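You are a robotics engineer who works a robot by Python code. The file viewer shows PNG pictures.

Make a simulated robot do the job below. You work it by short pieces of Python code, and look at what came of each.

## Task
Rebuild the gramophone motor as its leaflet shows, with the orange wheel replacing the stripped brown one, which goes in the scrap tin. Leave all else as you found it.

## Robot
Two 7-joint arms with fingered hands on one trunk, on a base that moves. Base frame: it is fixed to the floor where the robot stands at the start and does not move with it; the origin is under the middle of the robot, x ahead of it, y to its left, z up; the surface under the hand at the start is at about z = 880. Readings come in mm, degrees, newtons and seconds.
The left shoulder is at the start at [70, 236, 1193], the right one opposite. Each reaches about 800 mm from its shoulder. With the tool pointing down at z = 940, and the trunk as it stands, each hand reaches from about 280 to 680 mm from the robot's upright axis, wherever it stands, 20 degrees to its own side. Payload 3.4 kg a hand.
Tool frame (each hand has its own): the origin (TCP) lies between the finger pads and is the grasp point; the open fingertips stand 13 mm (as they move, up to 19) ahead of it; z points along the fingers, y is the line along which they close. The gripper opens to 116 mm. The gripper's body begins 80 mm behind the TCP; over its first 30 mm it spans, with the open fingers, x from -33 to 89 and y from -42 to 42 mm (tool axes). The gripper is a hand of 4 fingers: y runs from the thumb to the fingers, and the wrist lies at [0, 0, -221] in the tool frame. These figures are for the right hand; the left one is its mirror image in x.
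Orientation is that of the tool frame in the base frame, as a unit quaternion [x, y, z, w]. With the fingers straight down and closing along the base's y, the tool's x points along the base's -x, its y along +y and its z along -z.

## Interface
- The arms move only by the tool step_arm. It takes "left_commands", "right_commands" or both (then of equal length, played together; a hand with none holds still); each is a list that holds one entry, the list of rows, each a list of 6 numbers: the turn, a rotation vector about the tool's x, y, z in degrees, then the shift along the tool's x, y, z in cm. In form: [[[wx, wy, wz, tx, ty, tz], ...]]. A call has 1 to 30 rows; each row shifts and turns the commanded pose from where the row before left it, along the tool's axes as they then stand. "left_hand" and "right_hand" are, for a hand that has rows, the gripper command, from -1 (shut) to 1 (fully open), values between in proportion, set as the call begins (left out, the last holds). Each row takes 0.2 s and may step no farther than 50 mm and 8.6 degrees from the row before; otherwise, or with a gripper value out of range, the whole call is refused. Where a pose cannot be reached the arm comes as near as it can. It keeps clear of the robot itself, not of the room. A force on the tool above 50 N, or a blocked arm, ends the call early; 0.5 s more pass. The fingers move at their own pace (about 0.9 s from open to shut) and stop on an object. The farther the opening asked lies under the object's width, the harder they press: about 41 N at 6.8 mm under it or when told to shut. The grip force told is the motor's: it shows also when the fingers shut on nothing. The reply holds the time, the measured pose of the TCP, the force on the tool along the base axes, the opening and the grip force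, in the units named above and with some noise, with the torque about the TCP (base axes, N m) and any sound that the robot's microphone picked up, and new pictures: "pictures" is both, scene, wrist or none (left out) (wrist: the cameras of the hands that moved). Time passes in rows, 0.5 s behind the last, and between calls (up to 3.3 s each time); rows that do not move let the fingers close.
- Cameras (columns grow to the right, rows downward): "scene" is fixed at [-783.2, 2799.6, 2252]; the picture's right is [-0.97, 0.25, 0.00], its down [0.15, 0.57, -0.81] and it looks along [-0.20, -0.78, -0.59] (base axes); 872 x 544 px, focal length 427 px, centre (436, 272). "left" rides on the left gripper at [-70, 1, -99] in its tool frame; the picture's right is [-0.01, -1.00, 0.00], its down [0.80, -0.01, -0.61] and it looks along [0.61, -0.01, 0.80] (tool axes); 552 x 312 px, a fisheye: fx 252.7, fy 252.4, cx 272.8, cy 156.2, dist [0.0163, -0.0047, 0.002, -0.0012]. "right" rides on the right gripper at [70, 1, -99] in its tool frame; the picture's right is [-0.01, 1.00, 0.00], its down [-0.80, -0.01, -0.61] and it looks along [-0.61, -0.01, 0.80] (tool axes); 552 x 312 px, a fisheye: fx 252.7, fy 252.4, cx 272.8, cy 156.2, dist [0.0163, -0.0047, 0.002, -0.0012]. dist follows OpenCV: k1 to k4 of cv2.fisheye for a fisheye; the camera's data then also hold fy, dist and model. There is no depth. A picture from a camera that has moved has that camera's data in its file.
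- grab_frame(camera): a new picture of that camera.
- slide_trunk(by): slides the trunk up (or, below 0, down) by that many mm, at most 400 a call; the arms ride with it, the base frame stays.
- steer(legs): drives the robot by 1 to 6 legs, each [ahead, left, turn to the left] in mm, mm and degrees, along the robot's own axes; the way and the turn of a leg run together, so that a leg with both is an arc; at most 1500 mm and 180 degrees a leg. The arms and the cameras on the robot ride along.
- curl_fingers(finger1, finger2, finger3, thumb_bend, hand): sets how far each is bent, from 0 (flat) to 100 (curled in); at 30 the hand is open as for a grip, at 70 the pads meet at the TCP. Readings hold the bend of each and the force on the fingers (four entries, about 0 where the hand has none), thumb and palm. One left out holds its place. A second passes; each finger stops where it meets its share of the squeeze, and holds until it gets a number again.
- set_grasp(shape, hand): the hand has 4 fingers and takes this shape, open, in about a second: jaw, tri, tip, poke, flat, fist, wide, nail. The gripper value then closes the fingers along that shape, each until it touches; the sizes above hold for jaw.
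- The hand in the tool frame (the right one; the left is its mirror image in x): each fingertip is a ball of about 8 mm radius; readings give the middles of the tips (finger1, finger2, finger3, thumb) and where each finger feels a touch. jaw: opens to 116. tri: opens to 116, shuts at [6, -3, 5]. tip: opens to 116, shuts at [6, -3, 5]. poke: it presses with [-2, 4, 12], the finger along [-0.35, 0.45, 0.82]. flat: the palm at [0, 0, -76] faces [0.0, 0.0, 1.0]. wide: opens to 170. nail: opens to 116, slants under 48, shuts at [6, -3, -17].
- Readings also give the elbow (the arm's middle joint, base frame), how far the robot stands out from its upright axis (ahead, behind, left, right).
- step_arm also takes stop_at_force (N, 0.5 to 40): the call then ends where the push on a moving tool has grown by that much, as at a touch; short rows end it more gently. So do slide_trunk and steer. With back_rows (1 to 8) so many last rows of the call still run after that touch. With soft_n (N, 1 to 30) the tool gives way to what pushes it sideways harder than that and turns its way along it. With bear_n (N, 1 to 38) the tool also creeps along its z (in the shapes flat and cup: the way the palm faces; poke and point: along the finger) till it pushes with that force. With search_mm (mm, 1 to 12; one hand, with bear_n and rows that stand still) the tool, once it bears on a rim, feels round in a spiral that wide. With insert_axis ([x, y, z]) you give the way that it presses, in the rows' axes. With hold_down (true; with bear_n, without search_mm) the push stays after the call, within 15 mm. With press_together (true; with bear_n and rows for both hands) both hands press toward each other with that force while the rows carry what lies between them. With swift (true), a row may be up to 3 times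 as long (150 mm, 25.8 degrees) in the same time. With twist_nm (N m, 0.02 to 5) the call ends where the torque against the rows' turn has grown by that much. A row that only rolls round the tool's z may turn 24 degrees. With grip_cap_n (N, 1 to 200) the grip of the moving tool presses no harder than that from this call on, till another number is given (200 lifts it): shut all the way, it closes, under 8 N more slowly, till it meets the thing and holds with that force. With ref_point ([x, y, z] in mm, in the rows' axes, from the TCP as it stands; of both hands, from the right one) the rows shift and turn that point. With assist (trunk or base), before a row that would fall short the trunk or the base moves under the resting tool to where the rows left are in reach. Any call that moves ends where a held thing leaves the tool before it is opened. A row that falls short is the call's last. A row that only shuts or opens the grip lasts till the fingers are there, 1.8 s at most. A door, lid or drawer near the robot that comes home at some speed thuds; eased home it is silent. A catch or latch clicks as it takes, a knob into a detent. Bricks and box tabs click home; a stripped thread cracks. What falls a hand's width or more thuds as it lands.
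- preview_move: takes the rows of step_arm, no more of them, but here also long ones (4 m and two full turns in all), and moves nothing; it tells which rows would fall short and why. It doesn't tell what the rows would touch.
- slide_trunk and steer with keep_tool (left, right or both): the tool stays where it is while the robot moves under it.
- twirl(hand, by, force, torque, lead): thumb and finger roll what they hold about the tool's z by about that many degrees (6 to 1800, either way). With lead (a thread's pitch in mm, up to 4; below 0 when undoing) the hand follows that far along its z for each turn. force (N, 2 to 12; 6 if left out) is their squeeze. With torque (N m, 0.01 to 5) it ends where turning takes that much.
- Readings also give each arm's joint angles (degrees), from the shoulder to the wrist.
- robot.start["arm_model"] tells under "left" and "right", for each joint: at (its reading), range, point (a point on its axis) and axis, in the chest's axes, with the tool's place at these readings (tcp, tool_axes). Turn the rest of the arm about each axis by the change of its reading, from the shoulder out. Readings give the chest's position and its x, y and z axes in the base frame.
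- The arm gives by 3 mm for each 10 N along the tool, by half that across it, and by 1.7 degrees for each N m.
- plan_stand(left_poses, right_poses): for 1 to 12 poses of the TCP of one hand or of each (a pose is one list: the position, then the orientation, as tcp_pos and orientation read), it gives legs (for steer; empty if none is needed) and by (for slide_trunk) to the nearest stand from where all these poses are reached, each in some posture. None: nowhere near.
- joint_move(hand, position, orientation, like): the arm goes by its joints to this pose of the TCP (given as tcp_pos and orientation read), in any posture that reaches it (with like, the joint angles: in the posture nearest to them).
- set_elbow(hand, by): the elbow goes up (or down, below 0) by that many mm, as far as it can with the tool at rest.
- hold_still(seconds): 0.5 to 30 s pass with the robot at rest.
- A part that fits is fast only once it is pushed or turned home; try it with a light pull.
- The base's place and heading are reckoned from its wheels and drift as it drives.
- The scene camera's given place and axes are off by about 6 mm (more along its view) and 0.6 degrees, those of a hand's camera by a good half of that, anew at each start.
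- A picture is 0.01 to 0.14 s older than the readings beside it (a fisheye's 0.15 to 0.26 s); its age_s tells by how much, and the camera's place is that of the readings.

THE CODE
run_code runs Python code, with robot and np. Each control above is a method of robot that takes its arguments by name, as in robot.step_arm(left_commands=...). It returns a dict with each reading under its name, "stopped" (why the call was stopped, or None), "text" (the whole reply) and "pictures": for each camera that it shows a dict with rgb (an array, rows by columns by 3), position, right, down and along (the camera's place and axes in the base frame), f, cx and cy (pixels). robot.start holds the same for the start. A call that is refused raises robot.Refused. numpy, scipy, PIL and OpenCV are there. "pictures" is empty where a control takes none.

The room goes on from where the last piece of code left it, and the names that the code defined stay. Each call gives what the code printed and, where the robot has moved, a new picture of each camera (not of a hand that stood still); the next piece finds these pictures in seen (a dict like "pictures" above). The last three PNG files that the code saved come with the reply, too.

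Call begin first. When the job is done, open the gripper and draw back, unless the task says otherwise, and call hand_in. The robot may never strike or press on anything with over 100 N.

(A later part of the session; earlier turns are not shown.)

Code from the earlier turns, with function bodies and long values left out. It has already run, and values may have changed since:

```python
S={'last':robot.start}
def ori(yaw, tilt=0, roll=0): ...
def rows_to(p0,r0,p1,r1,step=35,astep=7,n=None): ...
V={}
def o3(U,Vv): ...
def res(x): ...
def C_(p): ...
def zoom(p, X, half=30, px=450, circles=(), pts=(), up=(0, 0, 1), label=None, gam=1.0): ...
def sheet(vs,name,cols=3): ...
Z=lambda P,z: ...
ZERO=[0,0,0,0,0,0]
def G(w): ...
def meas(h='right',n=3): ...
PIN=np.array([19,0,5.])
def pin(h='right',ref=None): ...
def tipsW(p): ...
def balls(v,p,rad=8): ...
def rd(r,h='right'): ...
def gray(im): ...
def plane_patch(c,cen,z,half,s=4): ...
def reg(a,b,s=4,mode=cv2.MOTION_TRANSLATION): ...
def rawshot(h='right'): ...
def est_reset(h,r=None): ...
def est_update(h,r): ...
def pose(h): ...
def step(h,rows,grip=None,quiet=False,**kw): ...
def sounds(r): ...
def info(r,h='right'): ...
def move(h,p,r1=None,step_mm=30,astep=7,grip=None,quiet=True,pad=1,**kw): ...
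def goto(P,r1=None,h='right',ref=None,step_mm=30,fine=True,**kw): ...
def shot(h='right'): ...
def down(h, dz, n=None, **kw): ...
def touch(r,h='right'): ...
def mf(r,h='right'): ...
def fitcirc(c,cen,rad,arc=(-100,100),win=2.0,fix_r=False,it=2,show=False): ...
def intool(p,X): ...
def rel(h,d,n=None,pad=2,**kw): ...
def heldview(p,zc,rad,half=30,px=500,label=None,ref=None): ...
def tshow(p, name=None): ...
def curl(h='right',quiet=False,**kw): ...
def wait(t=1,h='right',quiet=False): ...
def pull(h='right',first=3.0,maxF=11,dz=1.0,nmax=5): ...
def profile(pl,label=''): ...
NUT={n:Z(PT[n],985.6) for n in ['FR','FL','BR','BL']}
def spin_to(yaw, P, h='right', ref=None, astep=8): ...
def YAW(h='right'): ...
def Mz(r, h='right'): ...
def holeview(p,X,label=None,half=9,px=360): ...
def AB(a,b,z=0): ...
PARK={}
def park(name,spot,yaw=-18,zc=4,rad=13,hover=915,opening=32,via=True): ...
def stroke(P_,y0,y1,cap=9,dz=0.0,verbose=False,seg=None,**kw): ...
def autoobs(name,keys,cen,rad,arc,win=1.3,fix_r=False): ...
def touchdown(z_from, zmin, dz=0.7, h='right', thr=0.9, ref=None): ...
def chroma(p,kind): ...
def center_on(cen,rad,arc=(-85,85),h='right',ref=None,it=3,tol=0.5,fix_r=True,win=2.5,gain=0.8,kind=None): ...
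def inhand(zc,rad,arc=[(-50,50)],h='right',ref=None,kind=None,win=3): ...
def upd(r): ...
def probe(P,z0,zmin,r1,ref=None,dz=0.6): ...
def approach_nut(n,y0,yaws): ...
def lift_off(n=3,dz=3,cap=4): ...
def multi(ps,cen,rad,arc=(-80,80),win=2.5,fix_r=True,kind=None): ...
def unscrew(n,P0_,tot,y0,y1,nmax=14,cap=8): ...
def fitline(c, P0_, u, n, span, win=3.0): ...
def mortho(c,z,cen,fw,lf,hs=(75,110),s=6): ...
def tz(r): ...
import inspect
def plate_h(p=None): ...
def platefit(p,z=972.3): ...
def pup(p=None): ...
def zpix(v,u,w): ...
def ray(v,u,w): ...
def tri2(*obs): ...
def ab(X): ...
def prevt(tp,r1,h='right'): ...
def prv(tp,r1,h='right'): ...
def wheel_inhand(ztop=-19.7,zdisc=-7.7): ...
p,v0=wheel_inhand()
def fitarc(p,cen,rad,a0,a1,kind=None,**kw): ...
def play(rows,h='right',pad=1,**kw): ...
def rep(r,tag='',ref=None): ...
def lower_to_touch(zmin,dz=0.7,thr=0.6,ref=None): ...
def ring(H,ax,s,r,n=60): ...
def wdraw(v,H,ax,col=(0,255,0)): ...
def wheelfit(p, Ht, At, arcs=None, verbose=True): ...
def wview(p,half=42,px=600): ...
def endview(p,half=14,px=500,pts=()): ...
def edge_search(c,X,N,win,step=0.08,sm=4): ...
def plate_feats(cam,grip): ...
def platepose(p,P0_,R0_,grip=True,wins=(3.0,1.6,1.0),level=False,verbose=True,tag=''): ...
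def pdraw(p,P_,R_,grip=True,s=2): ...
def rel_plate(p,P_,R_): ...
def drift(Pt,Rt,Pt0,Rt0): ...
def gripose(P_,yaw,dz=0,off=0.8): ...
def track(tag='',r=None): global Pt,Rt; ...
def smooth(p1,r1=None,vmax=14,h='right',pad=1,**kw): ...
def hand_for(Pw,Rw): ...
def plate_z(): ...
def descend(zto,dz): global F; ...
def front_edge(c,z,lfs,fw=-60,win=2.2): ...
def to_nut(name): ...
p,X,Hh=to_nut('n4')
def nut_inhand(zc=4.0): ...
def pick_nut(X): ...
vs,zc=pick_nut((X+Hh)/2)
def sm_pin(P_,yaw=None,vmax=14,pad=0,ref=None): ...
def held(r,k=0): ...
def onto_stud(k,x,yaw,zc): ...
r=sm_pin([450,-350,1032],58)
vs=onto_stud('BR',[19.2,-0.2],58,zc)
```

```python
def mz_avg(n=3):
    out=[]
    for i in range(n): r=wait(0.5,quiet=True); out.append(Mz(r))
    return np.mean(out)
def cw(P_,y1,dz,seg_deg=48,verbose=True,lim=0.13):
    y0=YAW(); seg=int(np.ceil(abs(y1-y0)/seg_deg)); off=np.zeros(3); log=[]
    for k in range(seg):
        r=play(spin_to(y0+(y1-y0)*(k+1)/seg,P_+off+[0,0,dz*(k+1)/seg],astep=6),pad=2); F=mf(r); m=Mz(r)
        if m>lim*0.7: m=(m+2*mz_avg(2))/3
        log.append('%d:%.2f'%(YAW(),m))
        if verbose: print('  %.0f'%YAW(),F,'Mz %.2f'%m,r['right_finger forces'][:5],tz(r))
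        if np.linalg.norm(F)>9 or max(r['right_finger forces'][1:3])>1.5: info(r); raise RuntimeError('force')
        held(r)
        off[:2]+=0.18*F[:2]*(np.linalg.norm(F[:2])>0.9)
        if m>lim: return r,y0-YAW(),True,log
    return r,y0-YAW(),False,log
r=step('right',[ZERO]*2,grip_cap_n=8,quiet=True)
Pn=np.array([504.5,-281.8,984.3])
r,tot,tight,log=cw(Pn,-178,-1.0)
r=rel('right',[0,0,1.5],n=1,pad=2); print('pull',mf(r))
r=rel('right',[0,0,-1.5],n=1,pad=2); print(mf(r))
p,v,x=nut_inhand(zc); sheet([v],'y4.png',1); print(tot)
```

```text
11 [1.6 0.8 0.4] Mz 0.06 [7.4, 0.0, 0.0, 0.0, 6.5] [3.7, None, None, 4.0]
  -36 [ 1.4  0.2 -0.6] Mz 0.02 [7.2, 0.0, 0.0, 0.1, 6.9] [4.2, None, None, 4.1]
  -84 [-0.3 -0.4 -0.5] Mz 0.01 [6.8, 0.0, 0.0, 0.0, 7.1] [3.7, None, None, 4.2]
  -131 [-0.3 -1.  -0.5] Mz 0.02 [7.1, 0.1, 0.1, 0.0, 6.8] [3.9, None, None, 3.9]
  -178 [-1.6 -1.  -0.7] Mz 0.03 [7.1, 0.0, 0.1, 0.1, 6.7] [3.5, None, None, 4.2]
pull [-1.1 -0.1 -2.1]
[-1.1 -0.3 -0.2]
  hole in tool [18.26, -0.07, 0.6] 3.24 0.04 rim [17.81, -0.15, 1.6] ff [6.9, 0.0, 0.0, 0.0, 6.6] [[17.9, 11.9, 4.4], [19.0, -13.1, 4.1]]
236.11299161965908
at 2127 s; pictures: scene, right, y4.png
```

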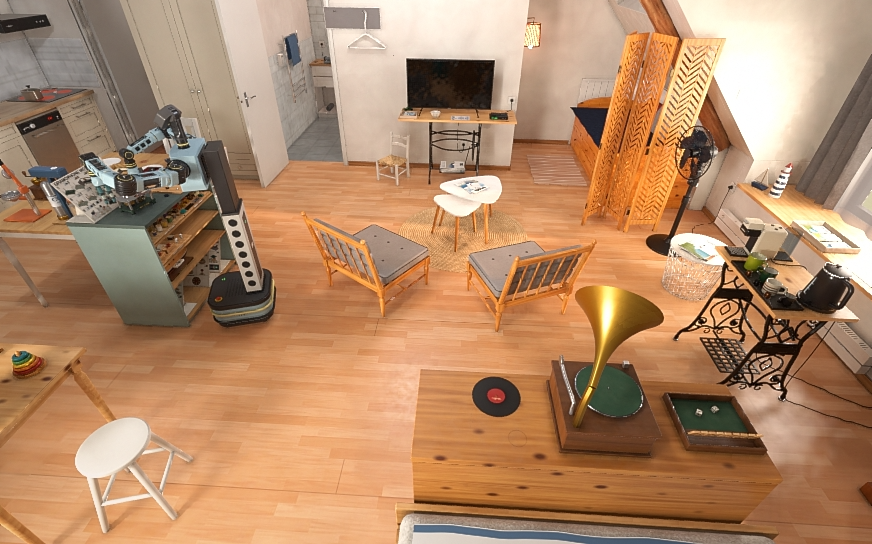

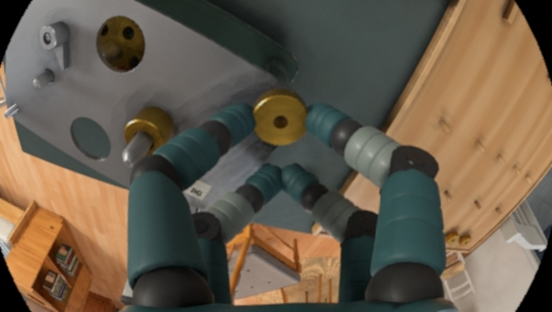

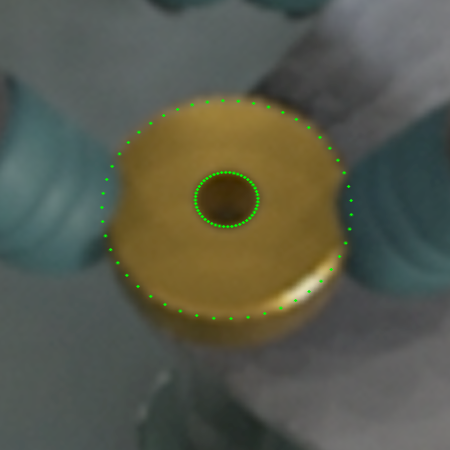

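```python
def nut_top(k,Pn):
    p=shot('right'); c=C_(p); Hh,rh,e=fitcirc(c,Z(Pn,NT[k]),3.25,(-180,176),win=2.2)
    d=Hh-c['position']; hd=d[:2]/np.linalg.norm(d[:2]); t=((Pn[:2]-c['position'][:2])@hd)/(d[:2]@hd)
    return p,c['position'][2]+t*d[2]
NT={}
def tighten(k,Pn,yhi,ylo,tot,nmax=14,cap=8):
    for i in range(nmax):
        step('right',[ZERO]*2,grip=G(31),quiet=True)
        dz=-1.4*(yhi-ylo)/360; rise=max(0,5.1-1.3*tot/360); z0=max(981.8-dz*(rise>0.3),984.3+rise-4.8)
        P_=Z(Pn,z0); r=play(spin_to(yhi,P_,astep=8.3),pad=2)
        if max(r['right_finger forces'])>1.0: info(r); raise RuntimeError('fingers touch while open')
        NT[k]=985.3+rise; p,zt=nut_top(k,Pn)
        r=step('right',[ZERO]*4,grip=-1,grip_cap_n=cap,quiet=True); held(r)
        r,t,tight,log=cw(P_,ylo,dz*(rise>0.3),verbose=False,seg_deg=48 if tot<1150 else 30); tot+=t
        print(k,'top before %.1f'%zt,'turned %d'%tot,'F',mf(r),r['right_finger forces'][0],r['right_finger forces'][4],' '.join(log))
        if tight or tot>1900: break
    return tot,tight
tot,tight=tighten('BR',Pn,58,-178,tot)
print(tight); p,v,x=nut_inhand(3.5); sheet([v],'y4.png',1)
```

```text
BR top before 988.7 turned 472 F [1.  1.6 0.3] 7.5 8.8 10:0.06 -36:0.01 -83:0.01 -130:0.06 -178:-0.01
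BR top before 988.6 turned 708 F [-1.  -1.9 -0.1] 8.0 6.3 10:-0.00 -36:0.02 -83:0.05 -130:0.01 -177:0.03
BR top before 987.2 turned 944 F [-1.8  2.1  0. ] 5.5 7.4 10:0.00 -36:0.02 -83:-0.00 -130:0.03 -178:0.02
BR top before 987.4 turned 1180 F [-2.   1.   0.6] 6.0 8.1 10:0.03 -36:0.06 -83:0.07 -130:0.03 -177:0.06
Traceback (most recent call last):
  File "code170", line 18, in <module>
    tot,tight=tighten('BR',Pn,58,-178,tot)
              ~~~~~~~^^^^^^^^^^^^^^^^^^^^^
  File "code170", line 13, in tighten
    r=step('right',[ZERO]*4,grip=-1,grip_cap_n=cap,quiet=True); held(r)
                                                                ~~~~^^^
  File "code168", line 10, in held
    if r['right_finger forces'][k]<1.5: raise RuntimeError('not held')
                                        ^^^^^^^^^^^^^^^^^^^^^^^^^^^^^^
RuntimeError: not held
at 2223 s; pictures: scene, right
```

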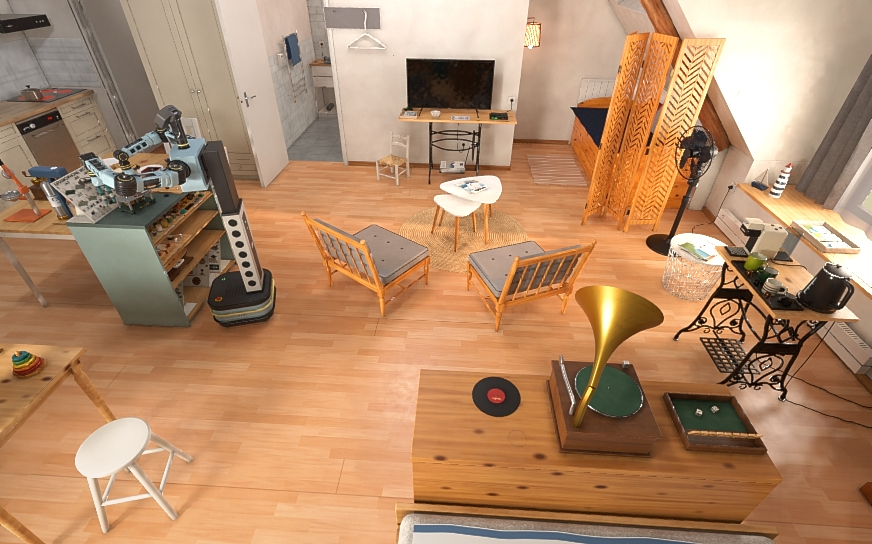

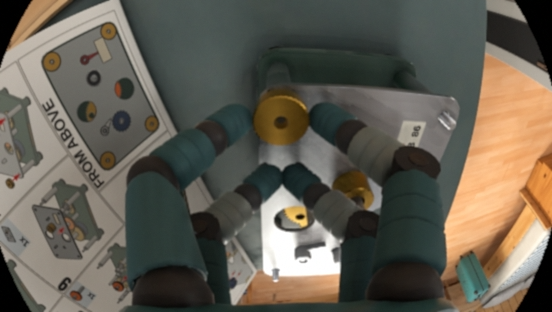

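```python
L=S['last']; print(L['right_finger forces'],L.get('right_touch'),L['right_fingertips'],L['right_grip_force'],mf(L),pin())
r=wait(1); p,v,x=nut_inhand(4.0); sheet([v],'y4.png',1)
```

```text
[1.4, 0.0, 0.0, 0.0, 1.6, 0.0] [[19.3, 12.9, 5.6], None, None, [18.0, -13.2, 4.7]] [[19.1, 19.5, 5.0], [-18.7, 7.3, 4.9], [-18.7, -6.3, 4.7], [17.8, -20.2, 5.0]] 4.8 [-0.1 -0.1  0.2] [ 504.6 -282.   982.6]
wait [63.0, 71.0, 71.0, 62.0] [[19.1, 17.8, 3.8], [-19.1, 6.7, 5.3], [-18.8, -4.7, 3.7], [17.8, -18.7, 3.9]] gf 8.0 [7.5, 0.0, 0.1, 0.1, 7.0, 0.0] F [-0.17, -0.19, 0.18] [[19.4, 12.2, 4.0], None, None, [18.2, -13.2, 4.3]]
  hole in tool [17.76, 0.11, 1.0] 3.23 0.04 rim [17.63, 0.28, 2.0] ff [7.4, 0.0, 0.0, 0.0, 7.0] [[19.0, 12.8, 3.7], [18.4, -13.0, 4.0]]
at 2224 s; pictures: scene, y4.png
```

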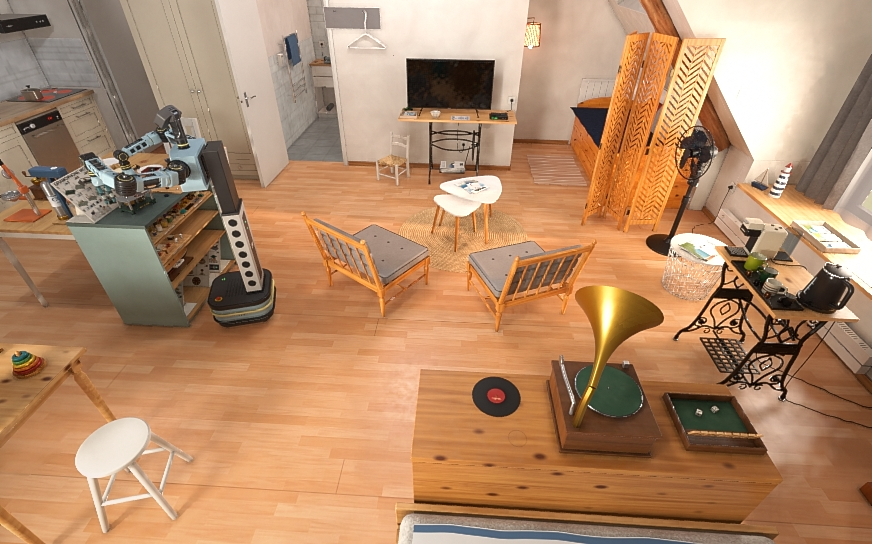

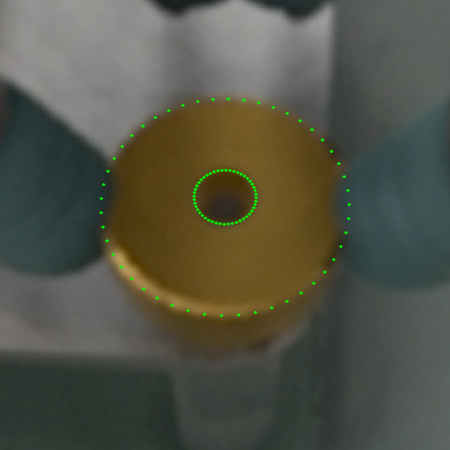

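```python
src_=inspect.getsource(tighten).replace("[ZERO]*4,grip=-1","[ZERO]*7,grip=-1"); exec(src_)
r,t,tight,log=cw(Z(Pn,982.6),-178,-0.8,seg_deg=30); tot+=t; print(tot,tight)
if not tight:
    tot,tight=tighten('BR',Pn,58,-178,tot,nmax=1); print(tot,tight)
p,v,x=nut_inhand(3.5); sheet([v],'y4.png',1)
```

```text
29 [-0.3  0.5 -0.1] Mz 0.00 [7.1, 0.0, 0.1, 0.1, 6.4] [4.4, None, None, 4.4]
  -1 [-0.9  2.3  0. ] Mz 0.03 [7.6, 0.0, 0.0, 0.0, 5.9] [4.1, None, None, 4.6]
  -30 [1.3 2.1 0.2] Mz 0.05 [8.0, 0.0, 0.0, 0.0, 5.6] [3.6, None, None, 4.2]
  -60 [ 1.6  1.6 -0.1] Mz 0.02 [7.8, 0.1, 0.1, 0.0, 5.9] [3.8, None, None, 4.8]
  -89 [1.9 0.3 0.1] Mz 0.05 [7.9, 0.1, 0.0, 0.0, 5.7] [4.5, None, None, 4.0]
  -119 [ 2.4 -0.4  0.5] Mz 0.07 [7.3, 0.0, 0.0, 0.0, 5.7] [3.7, None, None, 3.8]
  -148 [ 1.5 -1.4 -0.1] Mz 0.06 [7.3, 0.0, 0.0, 0.0, 5.6] [4.3, None, None, 3.2]
  -178 [ 0.6 -1.1 -0.3] Mz 0.05 [7.7, 0.1, 0.0, 0.1, 6.5] [4.1, None, None, 4.3]
472.1810683178967 False
BR top before 986.6 turned 708 F [-3.5 -0.4  0.3] 8.0 7.9 10:0.01 -36:0.07 -83:0.06 -130:0.11 -177:0.05
708.1792527756505 False
  hole in tool [19.95, -0.35, 1.5] 2.92 0.12 rim [20.02, -0.66, 2.5] ff [8.0, 0.1, 0.0, 0.0, 7.7] [[19.1, 11.3, 4.1], [18.0, -13.0, 3.9]]
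at 2260 s; pictures: scene, right, y4.png
```

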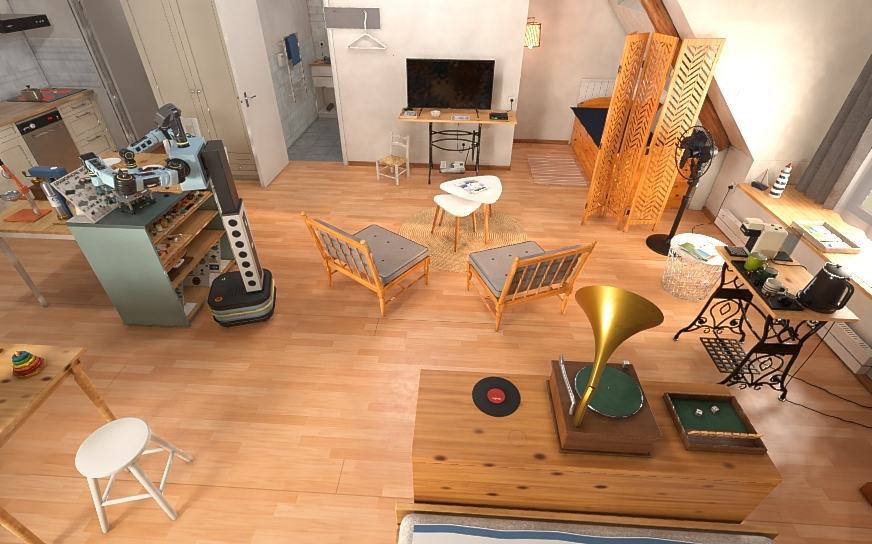

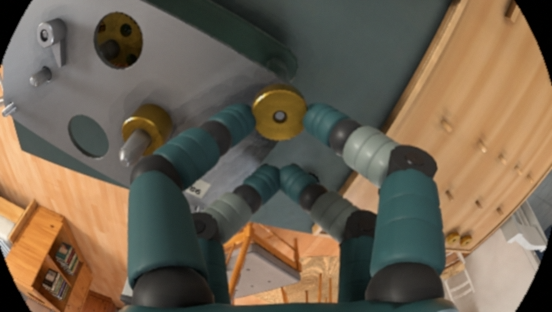

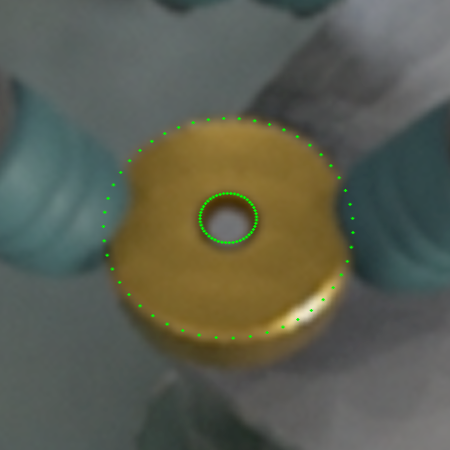

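```python
def snug(Pn,yhi,ylo,stepdeg=12,lim=0.12,cap=10,n=3,z=981.9):
    step('right',[ZERO]*2,grip=G(31),quiet=True)
    P_=Z(Pn,z); r=play(spin_to(yhi,P_,astep=8.3),pad=2)
    if max(r['right_finger forces'])>1.0: info(r); raise RuntimeError('fingers touch while open')
    p=shot('right'); m0=mz_avg(n)
    r=step('right',[ZERO]*7,grip=-1,grip_cap_n=cap,quiet=True); held(r); off=np.zeros(3); y=yhi; log=[]
    while y-stepdeg>=ylo:
        y-=stepdeg; r=play(spin_to(y,P_+off,astep=4),pad=1); m=mz_avg(n); F=mf(S['last']); log.append('%d:%.3f'%(y,m)); held(r)
        off[:2]+=0.18*F[:2]*(np.linalg.norm(F[:2])>0.9)
        if np.linalg.norm(F)>9: raise RuntimeError('force')
        if m>lim: break
    print('  free %.3f'%m0,' '.join(log),F,r['right_finger forces'][:5]); return p,m,yhi-y
p,m,t=snug(Pn,20,-160)
NTv=lambda q,k,half=20,px=450: zoom(C_(q),Z(NUT[k],983),half,px,gam=0.8)
sheet([NTv(p,'BR'),NTv(shot('right'),'BR'),NTv(V['br-150'],'BR'),NTv(V['br-30'],'BR')],'y5.png',4)
```

```text
free -0.018 8:0.054 -4:0.102 -16:0.112 -28:0.084 -40:0.154 [-1.3 -0.9  0.1] [10.2, 0.0, 0.0, 0.0, 10.9]
at 2285 s; pictures: scene, right, y5.png
```

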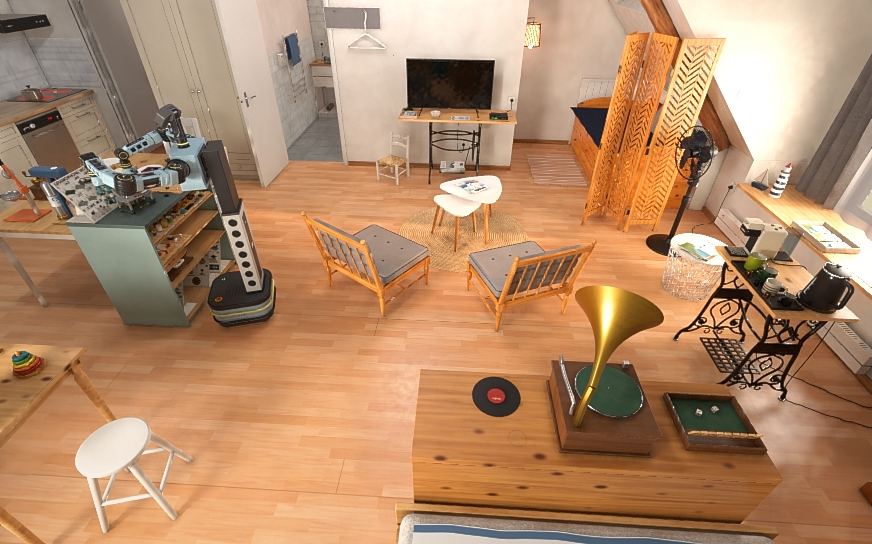

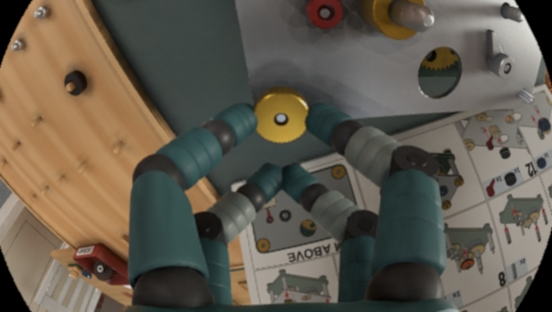

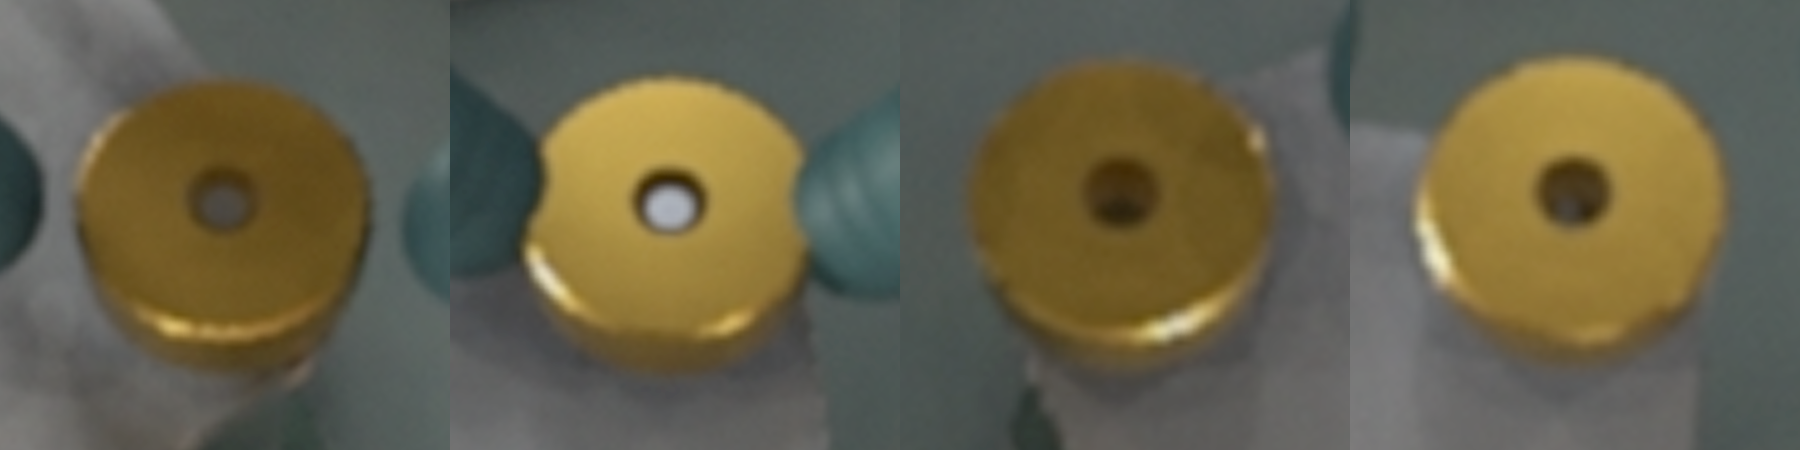

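```python
p,m,t=snug(Pn,-10,-50,stepdeg=4,lim=0.17,cap=15,n=4)
r=step('right',[ZERO]*3,grip=G(32),quiet=True)
r=rel('right',[0,0,25],n=4,pad=2); p=shot('right'); V['BRdone']=p
sheet([NTv(p,'BR'),NTv(V[10],'BR'),NTv(V[2],'BR'),NTv(V[1],'FR')],'y5.png',4)
```

```text
free -0.018 -14:0.126 -18:0.098 -22:0.047 -26:0.070 -30:0.067 -34:0.121 -38:0.158 -42:0.157 -46:0.059 -50:0.100 [ 1.9 -3.3  0.2] [12.6, 0.0, 0.1, 0.0, 15.0]
at 2328 s; pictures: scene, right, y5.png
```

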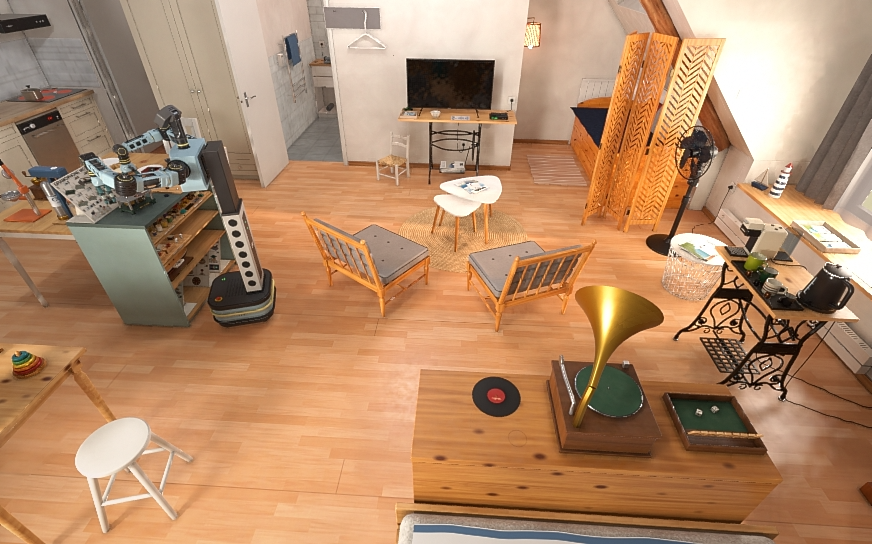

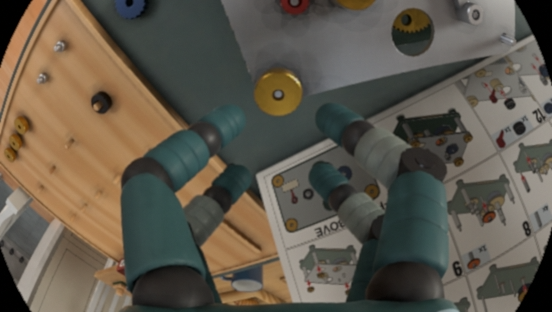

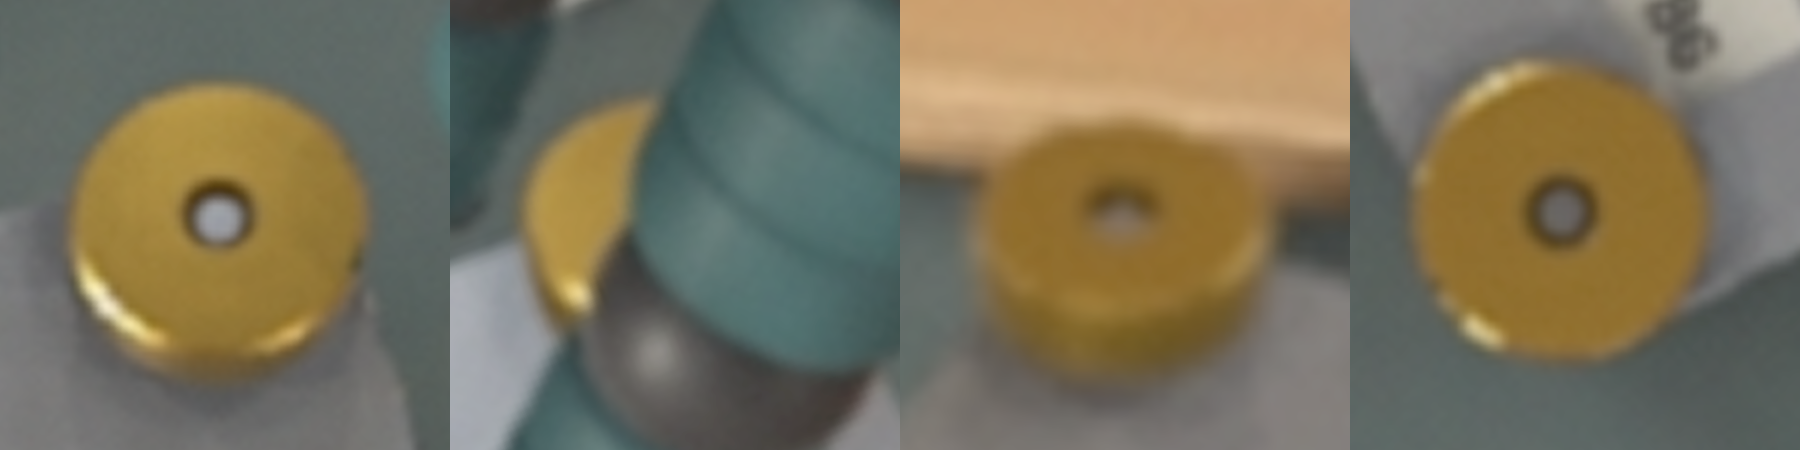

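```python
r=rel('right',[0,0,15],n=2,pad=0)
r=goto([400,-380,1010],ori(-18),step_mm=28,pad=0,fine=False)
p,X,Hh=to_nut('n3')
vs,zc=pick_nut((X+Hh)/2); print(zc); sheet(vs,'y2.png',4)
```

```text
seen at [ 262.5 -547.5  900.5] r 13.0 fit 0.07 off [3.69, -2.61, 0.0] pinch z 917.0
Traceback (most recent call last):
  File "code175", line 3, in <module>
    p,X,Hh=to_nut('n3')
           ~~~~~~^^^^^^
  File "code166", line 8, in to_nut
    p,X=center_on(N0,13,arc=(-85,85),kind=None,win=3.0); c=C_(p)
        ~~~~~~~~~^^^^^^^^^^^^^^^^^^^^^^^^^^^^^^^^^^^^^^
  File "code61", line 11, in center_on
    assert np.linalg.norm(d)<4
           ^^^^^^^^^^^^^^^^^^^
AssertionError
at 2336 s; pictures: scene, right
```

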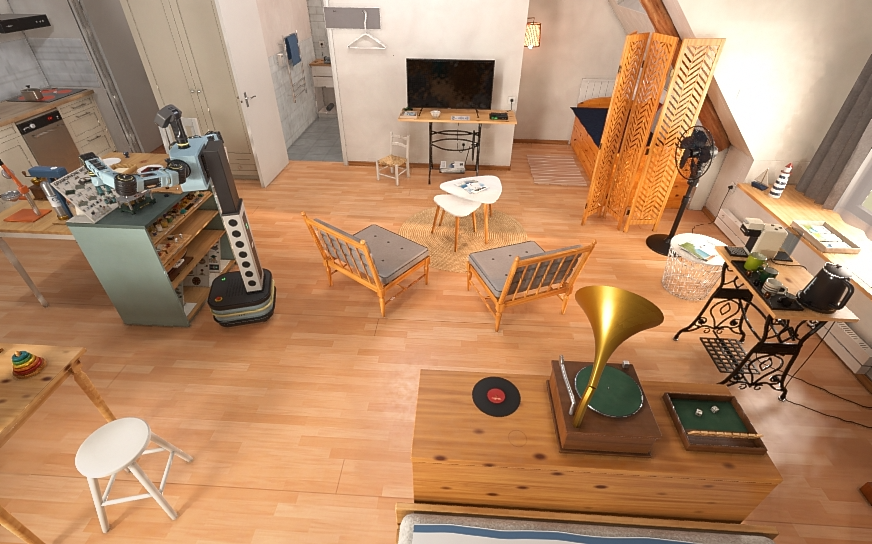

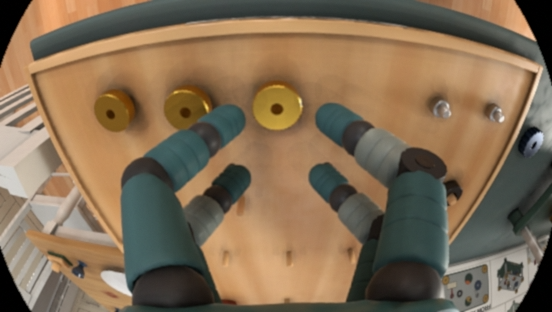

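```python
def find_nut(N0,p=None):
    c=C_(p or shot('right')); X=Z(N0,900.5)
    for w in (6,3): X,rr,e=fitcirc(chroma(c,'gold'),X,13,(-85,85),win=w,fix_r=True)
    X,rr,e=fitcirc(c,X,13,(-85,85),win=2,fix_r=True); return X
def center_nut(N0):
    X=find_nut(N0); goto(Z(X,917),ori(-18),pad=2)
    p,X=center_on(X,13,arc=(-85,85),win=2.5); Hh=fitcirc(C_(p),Z(X,901.5),3.2,(-180,176),win=1.6); print('  hole',Hh)
    assert np.linalg.norm((Hh[0]-X)[:2])<1.2
    return (X+Hh[0])/2
X=center_nut([262.5,-547.5,0])
p=shot('right'); print(find_nut(PARK['n2'],p),find_nut(PARK['n1'],p))
vs,zc=pick_nut(X); print(zc); sheet(vs,'y2.png',4)
```

```text
seen at [ 262.3 -547.3  900.5] r 13.0 fit 0.11 off [0.1, 0.06, 0.0] pinch z 917.3
  hole (array([ 262. , -547.5,  901.5]), 3.26, 0.04)
[ 247.  -595.9  900.5] [ 229.6 -643.3  900.5]
  touch at [ 261.9 -547.2  897.6] [ 0.4 -0.3  1. ] [0.1, 0.5, 0.2, 0.1, 0.0, 0.0] [None, [-17.0, 26.0, 14.6], None, None]
  hole in tool [18.35, -0.23, 1.07] 3.28 0.04 rim [18.1, -0.11, 2.07] ff [0.0, 0.5, 0.2, 0.0, 0.0] [[-17.0, 27.7, 13.6]]
shut [ 261.9 -547.2  897.6] F [-0.2 -0.5  0.9] ff [3.8, 0.0, 0.0, 0.1, 3.7] [[17.9, 11.6, 4.8], [19.0, -13.3, 4.2]]
  hole in tool [18.42, -0.35, 1.07] 3.25 0.03 rim [17.9, -0.41, 2.07] ff [3.9, 0.1, 0.0, 0.1, 3.8] [[17.3, 11.6, 4.6], [17.9, -13.2, 3.9]]
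  hole in tool [18.44, -0.37, 1.07] 3.27 0.0 rim [17.9, -0.48, 2.07] ff [3.9, 0.0, 0.0, 0.0, 3.9] [[18.0, 11.7, 3.6], [17.7, -13.0, 3.8]]
  hole in tool [18.45, -0.37, 1.07] 3.28 0.03 rim [18.03, -0.5, 2.07] ff [3.9, 0.0, 0.0, 0.0, 3.9] [[18.3, 12.1, 4.6], [17.5, -13.6, 3.9]]
3.9306602418417924
at 2352 s; pictures: scene, right, y2.png
```

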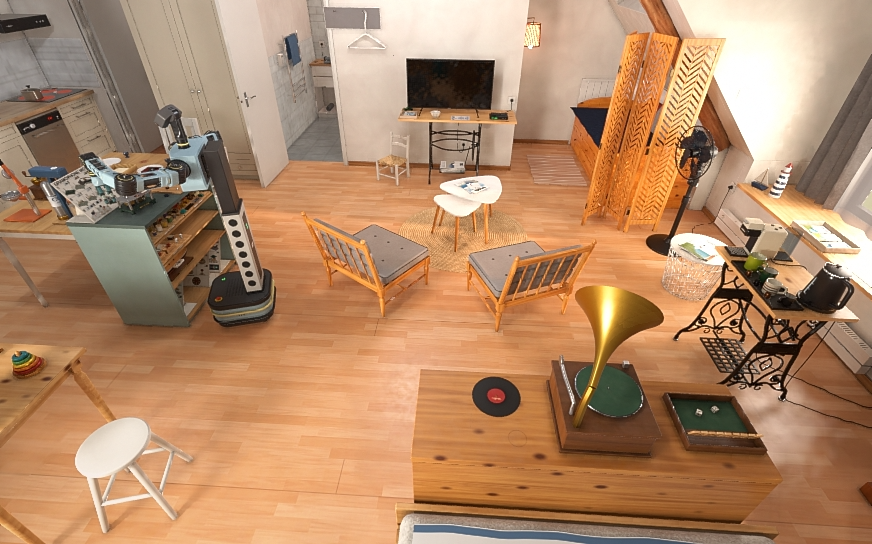

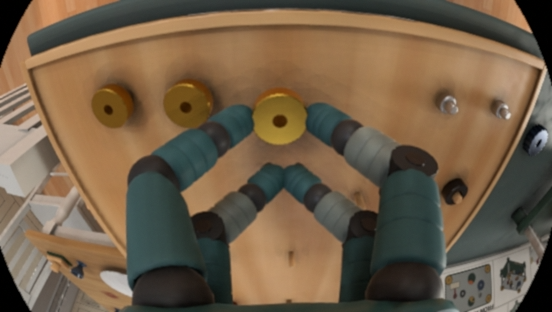

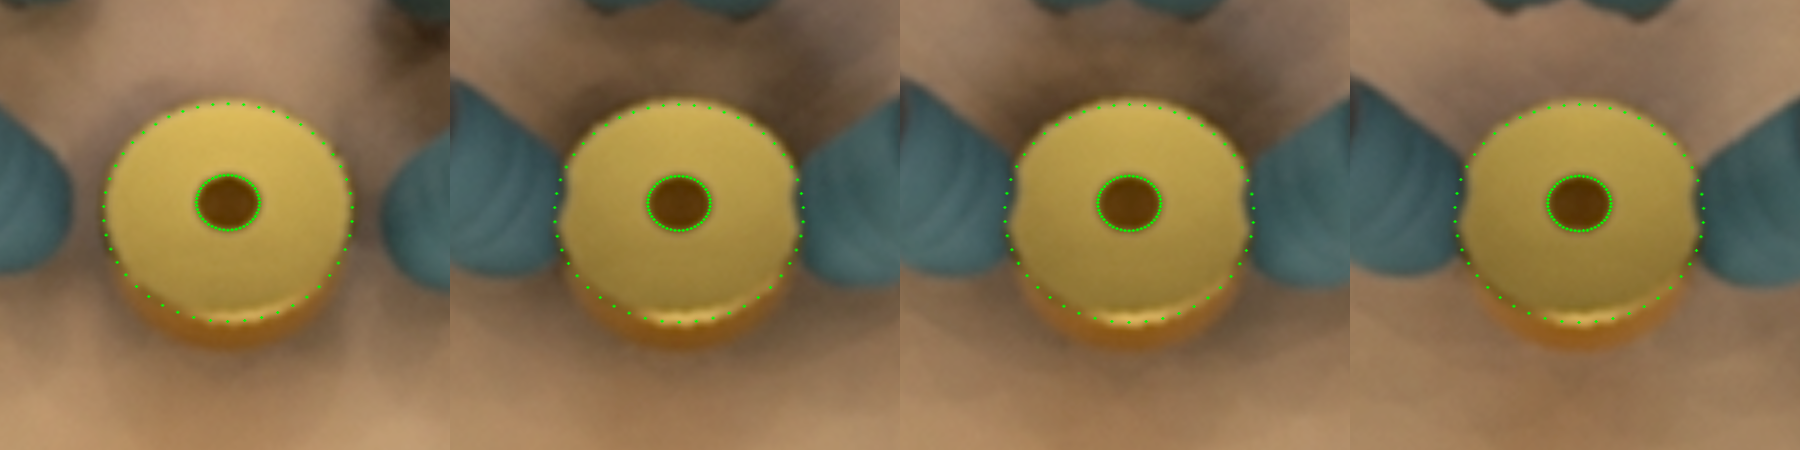

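```python
PARK['n2']=np.array([247,-595.9,901.5]); PARK['n1']=np.array([229.6,-643.3,901.5])
r=sm_pin([335,-440,945],30); held(r)
r=sm_pin([430,-290,1032],70); held(r)
vs=onto_stud('FL',[18.6,-0.35],120,zc); sheet(vs,'y3.png',3); print(S['last']['right_joint angles'])
```

```text
hole in tool [18.77, -0.66, 1.07] 3.3 0.04 rim [18.41, -0.62, 2.07] ff [4.3, 0.0, 0.0, 0.1, 4.2] [[17.7, 12.1, 4.0], [17.3, -13.9, 4.7]]
   [513.8 -90.2 993.8] [ 0.1 -0.  -0.4]
   [513.8 -90.3 992.9] [-0.2  0.  -0.6]
   [513.8 -90.4 991.9] [-0.  -0.1 -0.6]
   [513.8 -90.4 991. ] [-0.4 -0.1  0.4]
   [513.9 -90.3 990.1] [-0.2  0.3  0. ]
   [513.9 -90.3 989.1] [-0.2 -0.3 -0.3]
   [514.  -90.3 988.1] [-0.5 -0.3 -0.7]
   [513.9 -90.2 987.3] [-0.4  0.4 -0.1]
   [513.9 -90.2 986.3] [-1.1  0.5 -1.1]
   [513.6 -90.1 985.3] [-1.3  0.5  0. ]
   [513.3 -90.1 984.2] [-0.7  0.4  1.6]
  hole in tool [17.97, -0.25, 1.07] 3.27 0.07 rim [17.73, -0.18, 2.07] ff [4.6, 0.0, 0.1, 0.1, 4.4] [[18.1, 12.2, 3.9], [18.7, -12.9, 4.6]]
[99.2, 23.1, -108.5, 86.4, 99.4, -75.7, -149.1]
at 2379 s; pictures: scene, right, y3.png
```

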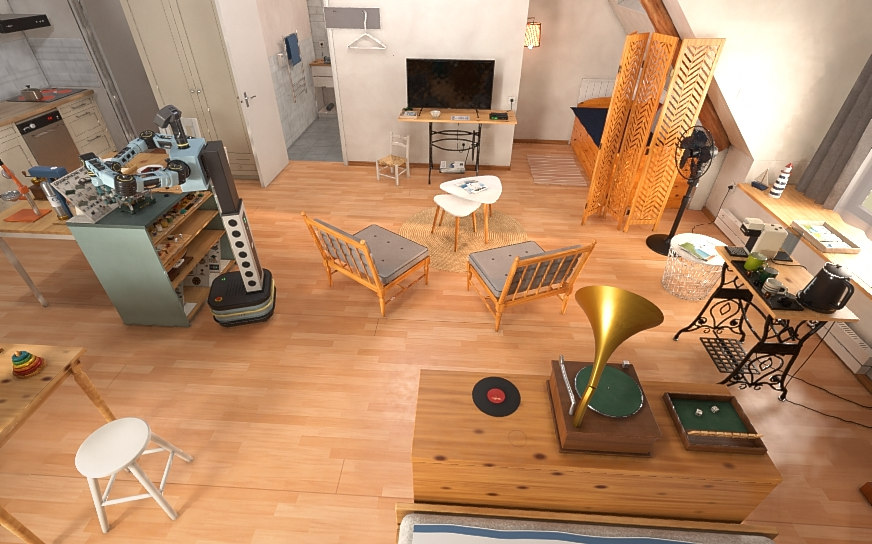

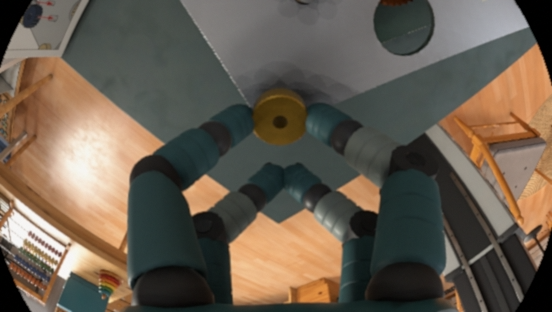

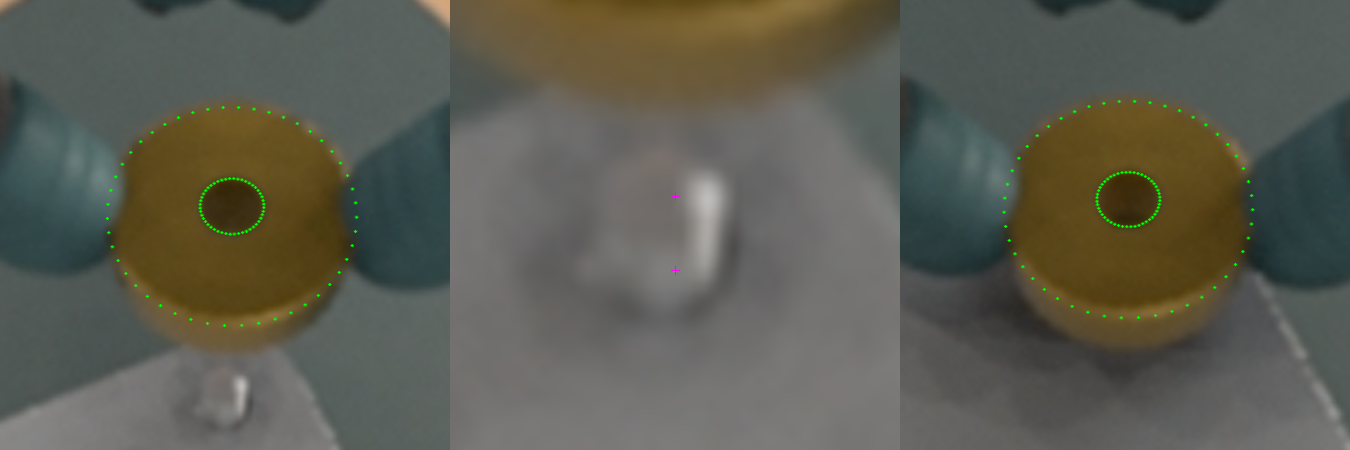

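```python
TOT={}
def first(k,Pn,ylo):
    step('right',[ZERO]*2,grip_cap_n=8,quiet=True); z=pin()[2]+0.2
    r,t,tight,log=cw(Z(Pn,z),ylo,-1.3*(YAW()-ylo)/360,verbose=False); TOT[k]=t; print(' '.join(log),mf(r))
    r=rel('right',[0,0,1.8],n=1,pad=2); F=mf(r); print('pull',F); rel('right',[0,0,-1.8],n=1,pad=1); return F[2]<-1.2
def tighten(k,Pn,yhi,ylo,upto=1520,cap=8):
    while TOT[k]<upto:
        step('right',[ZERO]*2,grip=G(31),quiet=True)
        rise=max(0,5.1-1.27*TOT[k]/360); dz=-min(rise,1.3*(yhi-ylo)/360); z0=max(981.8-dz,984.3+rise-4.8)
        P_=Z(Pn,z0); r=play(spin_to(yhi,P_,astep=8.3),pad=2)
        if max(r['right_finger forces'])>1.0: info(r); raise RuntimeError('fingers touch while open')
        NT[k]=985.3+rise; p,zt=nut_top(k,Pn)
        r=step('right',[ZERO]*7,grip=-1,grip_cap_n=cap,quiet=True); held(r)
        r,t,tight,log=cw(P_,ylo,dz,verbose=False,seg_deg=48 if TOT[k]<1200 else 30); TOT[k]+=t
        print(k,'top before %.1f'%zt,'turned %d'%TOT[k],'F',mf(r),r['right_finger forces'][0],r['right_finger forces'][4],' '.join(log))
        if tight: break
Pn=np.array([513.2,-89.9,0])
if first('FL',Pn,-12): tighten('FL',Pn,132,-12)
p,v,x=nut_inhand(3.5); sheet([v],'y4.png',1)
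```

```text
75:0.01 32:0.00 -11:0.05 [0.1 0.5 0.2]
pull [-0.2  0.3 -2.7]
FL top before 989.4 turned 275 F [-1.3  1.6 -0.5] 7.8 6.6 84:0.02 36:0.06 -12:0.02
FL top before 989.5 turned 419 F [-0.3  1.8 -0.1] 3.9 1.8 95:0.02 59:0.03 24:0.04 -11:0.00
FL top before 989.7 turned 563 F [0.3 0.6 0.1] 8.5 7.5 96:0.03 60:0.04 24:0.04 -12:0.01
FL top before 988.3 turned 707 F [-0.4  0.1  0. ] 7.4 7.2 96:0.02 60:0.05 23:0.01 -12:-0.01
FL top before 988.3 turned 851 F [-0.9  1.3 -0. ] 8.3 6.9 83:-0.00 36:0.06 -11:0.02
FL top before 989.2 turned 995 F [-2.7 -1.  -0.3] 6.3 7.6 96:0.01 60:0.02 24:0.04 -11:0.00
FL top before 987.3 turned 1139 F [-2.1 -0.4 -0.7] 6.8 7.3 96:0.01 60:0.02 24:0.02 -12:-0.01
FL top before 987.1 turned 1283 F [-1.1 -1.8  0.1] 6.2 8.5 95:0.03 60:0.03 24:0.01 -12:0.01
FL top before 987.1 turned 1427 F [0.2 1.2 0.1] 7.7 6.8 103:0.02 74:0.03 45:0.04 16:0.04 -12:0.03
FL top before 985.8 turned 1571 F [-0.2 -1.9  0.2] 6.8 9.0 103:0.01 74:0.04 45:0.08 16:0.07 -12:0.13
  hole in tool [19.39, -0.73, 1.5] 2.9 0.14 rim [19.62, -0.7, 2.5] ff [6.8, 0.0, 0.1, 0.0, 9.1] [[17.9, 12.3, 3.7], [18.6, -14.6, 3.9]]
at 2550 s; pictures: scene, right, y4.png
```

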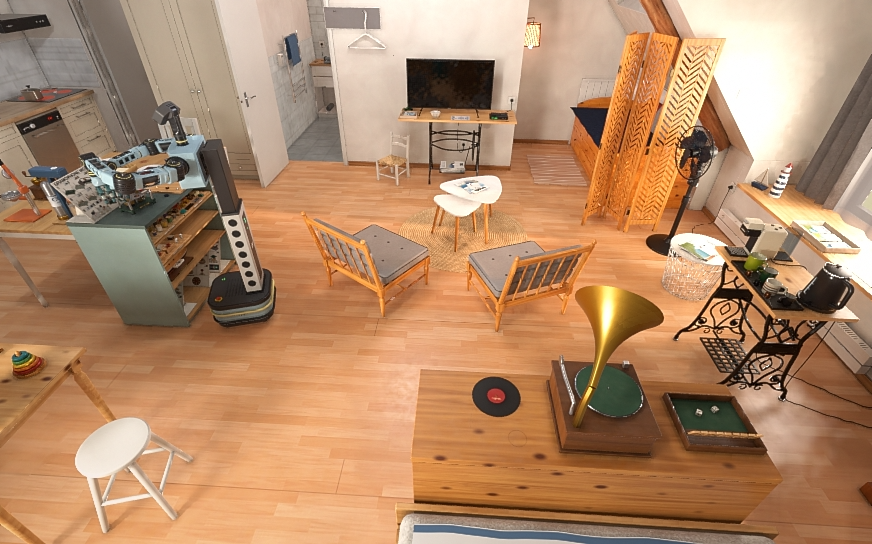

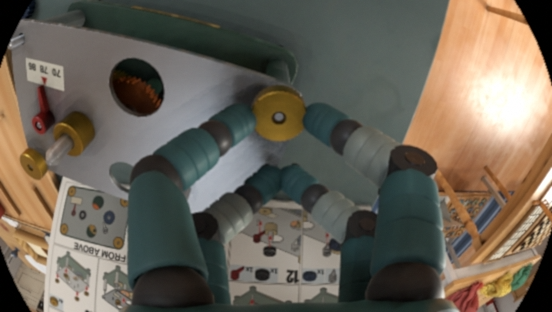

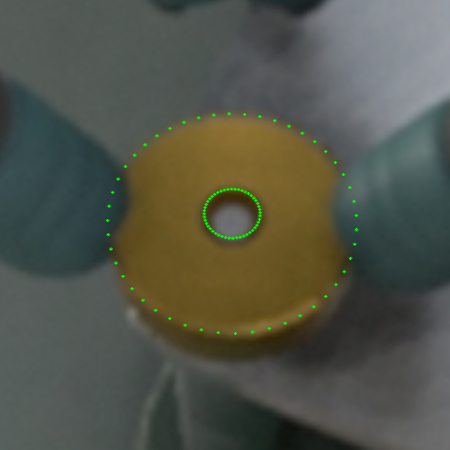

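```python
p,m,t=snug(Pn,90,24,stepdeg=6,lim=0.18,cap=15,n=3)
r=step('right',[ZERO]*3,grip=G(32),quiet=True)
r=rel('right',[0,0,25],n=4,pad=2); p=shot('right'); V['FLdone']=p; v0=NTv(p,'FL')
r=rel('right',[0,0,25],n=2,pad=0)
r=goto([400,-330,1030],ori(-18),step_mm=28,pad=0,fine=False)
step('right',[ZERO]*2,grip=G(32),grip_cap_n=5,quiet=True)
goto(Z(PARK['n2'],990),ori(-18),step_mm=28,pad=0,fine=False); goto(Z(PARK['n2'],917),ori(-18),step_mm=14,pad=2)
X=center_nut(PARK['n2']); vs,zc=pick_nut(X); print(zc); sheet([v0]+vs[1:],'y2.png',4)
```

```text
Traceback (most recent call last):
  File "code179", line 1, in <module>
    p,m,t=snug(Pn,90,24,stepdeg=6,lim=0.18,cap=15,n=3)
          ~~~~^^^^^^^^^^^^^^^^^^^^^^^^^^^^^^^^^^^^^^^^
  File "code173", line 10, in snug
    if np.linalg.norm(F)>9: raise RuntimeError('force')
                            ^^^^^^^^^^^^^^^^^^^^^^^^^^^
RuntimeError: force
at 2583 s; pictures: scene, right
```

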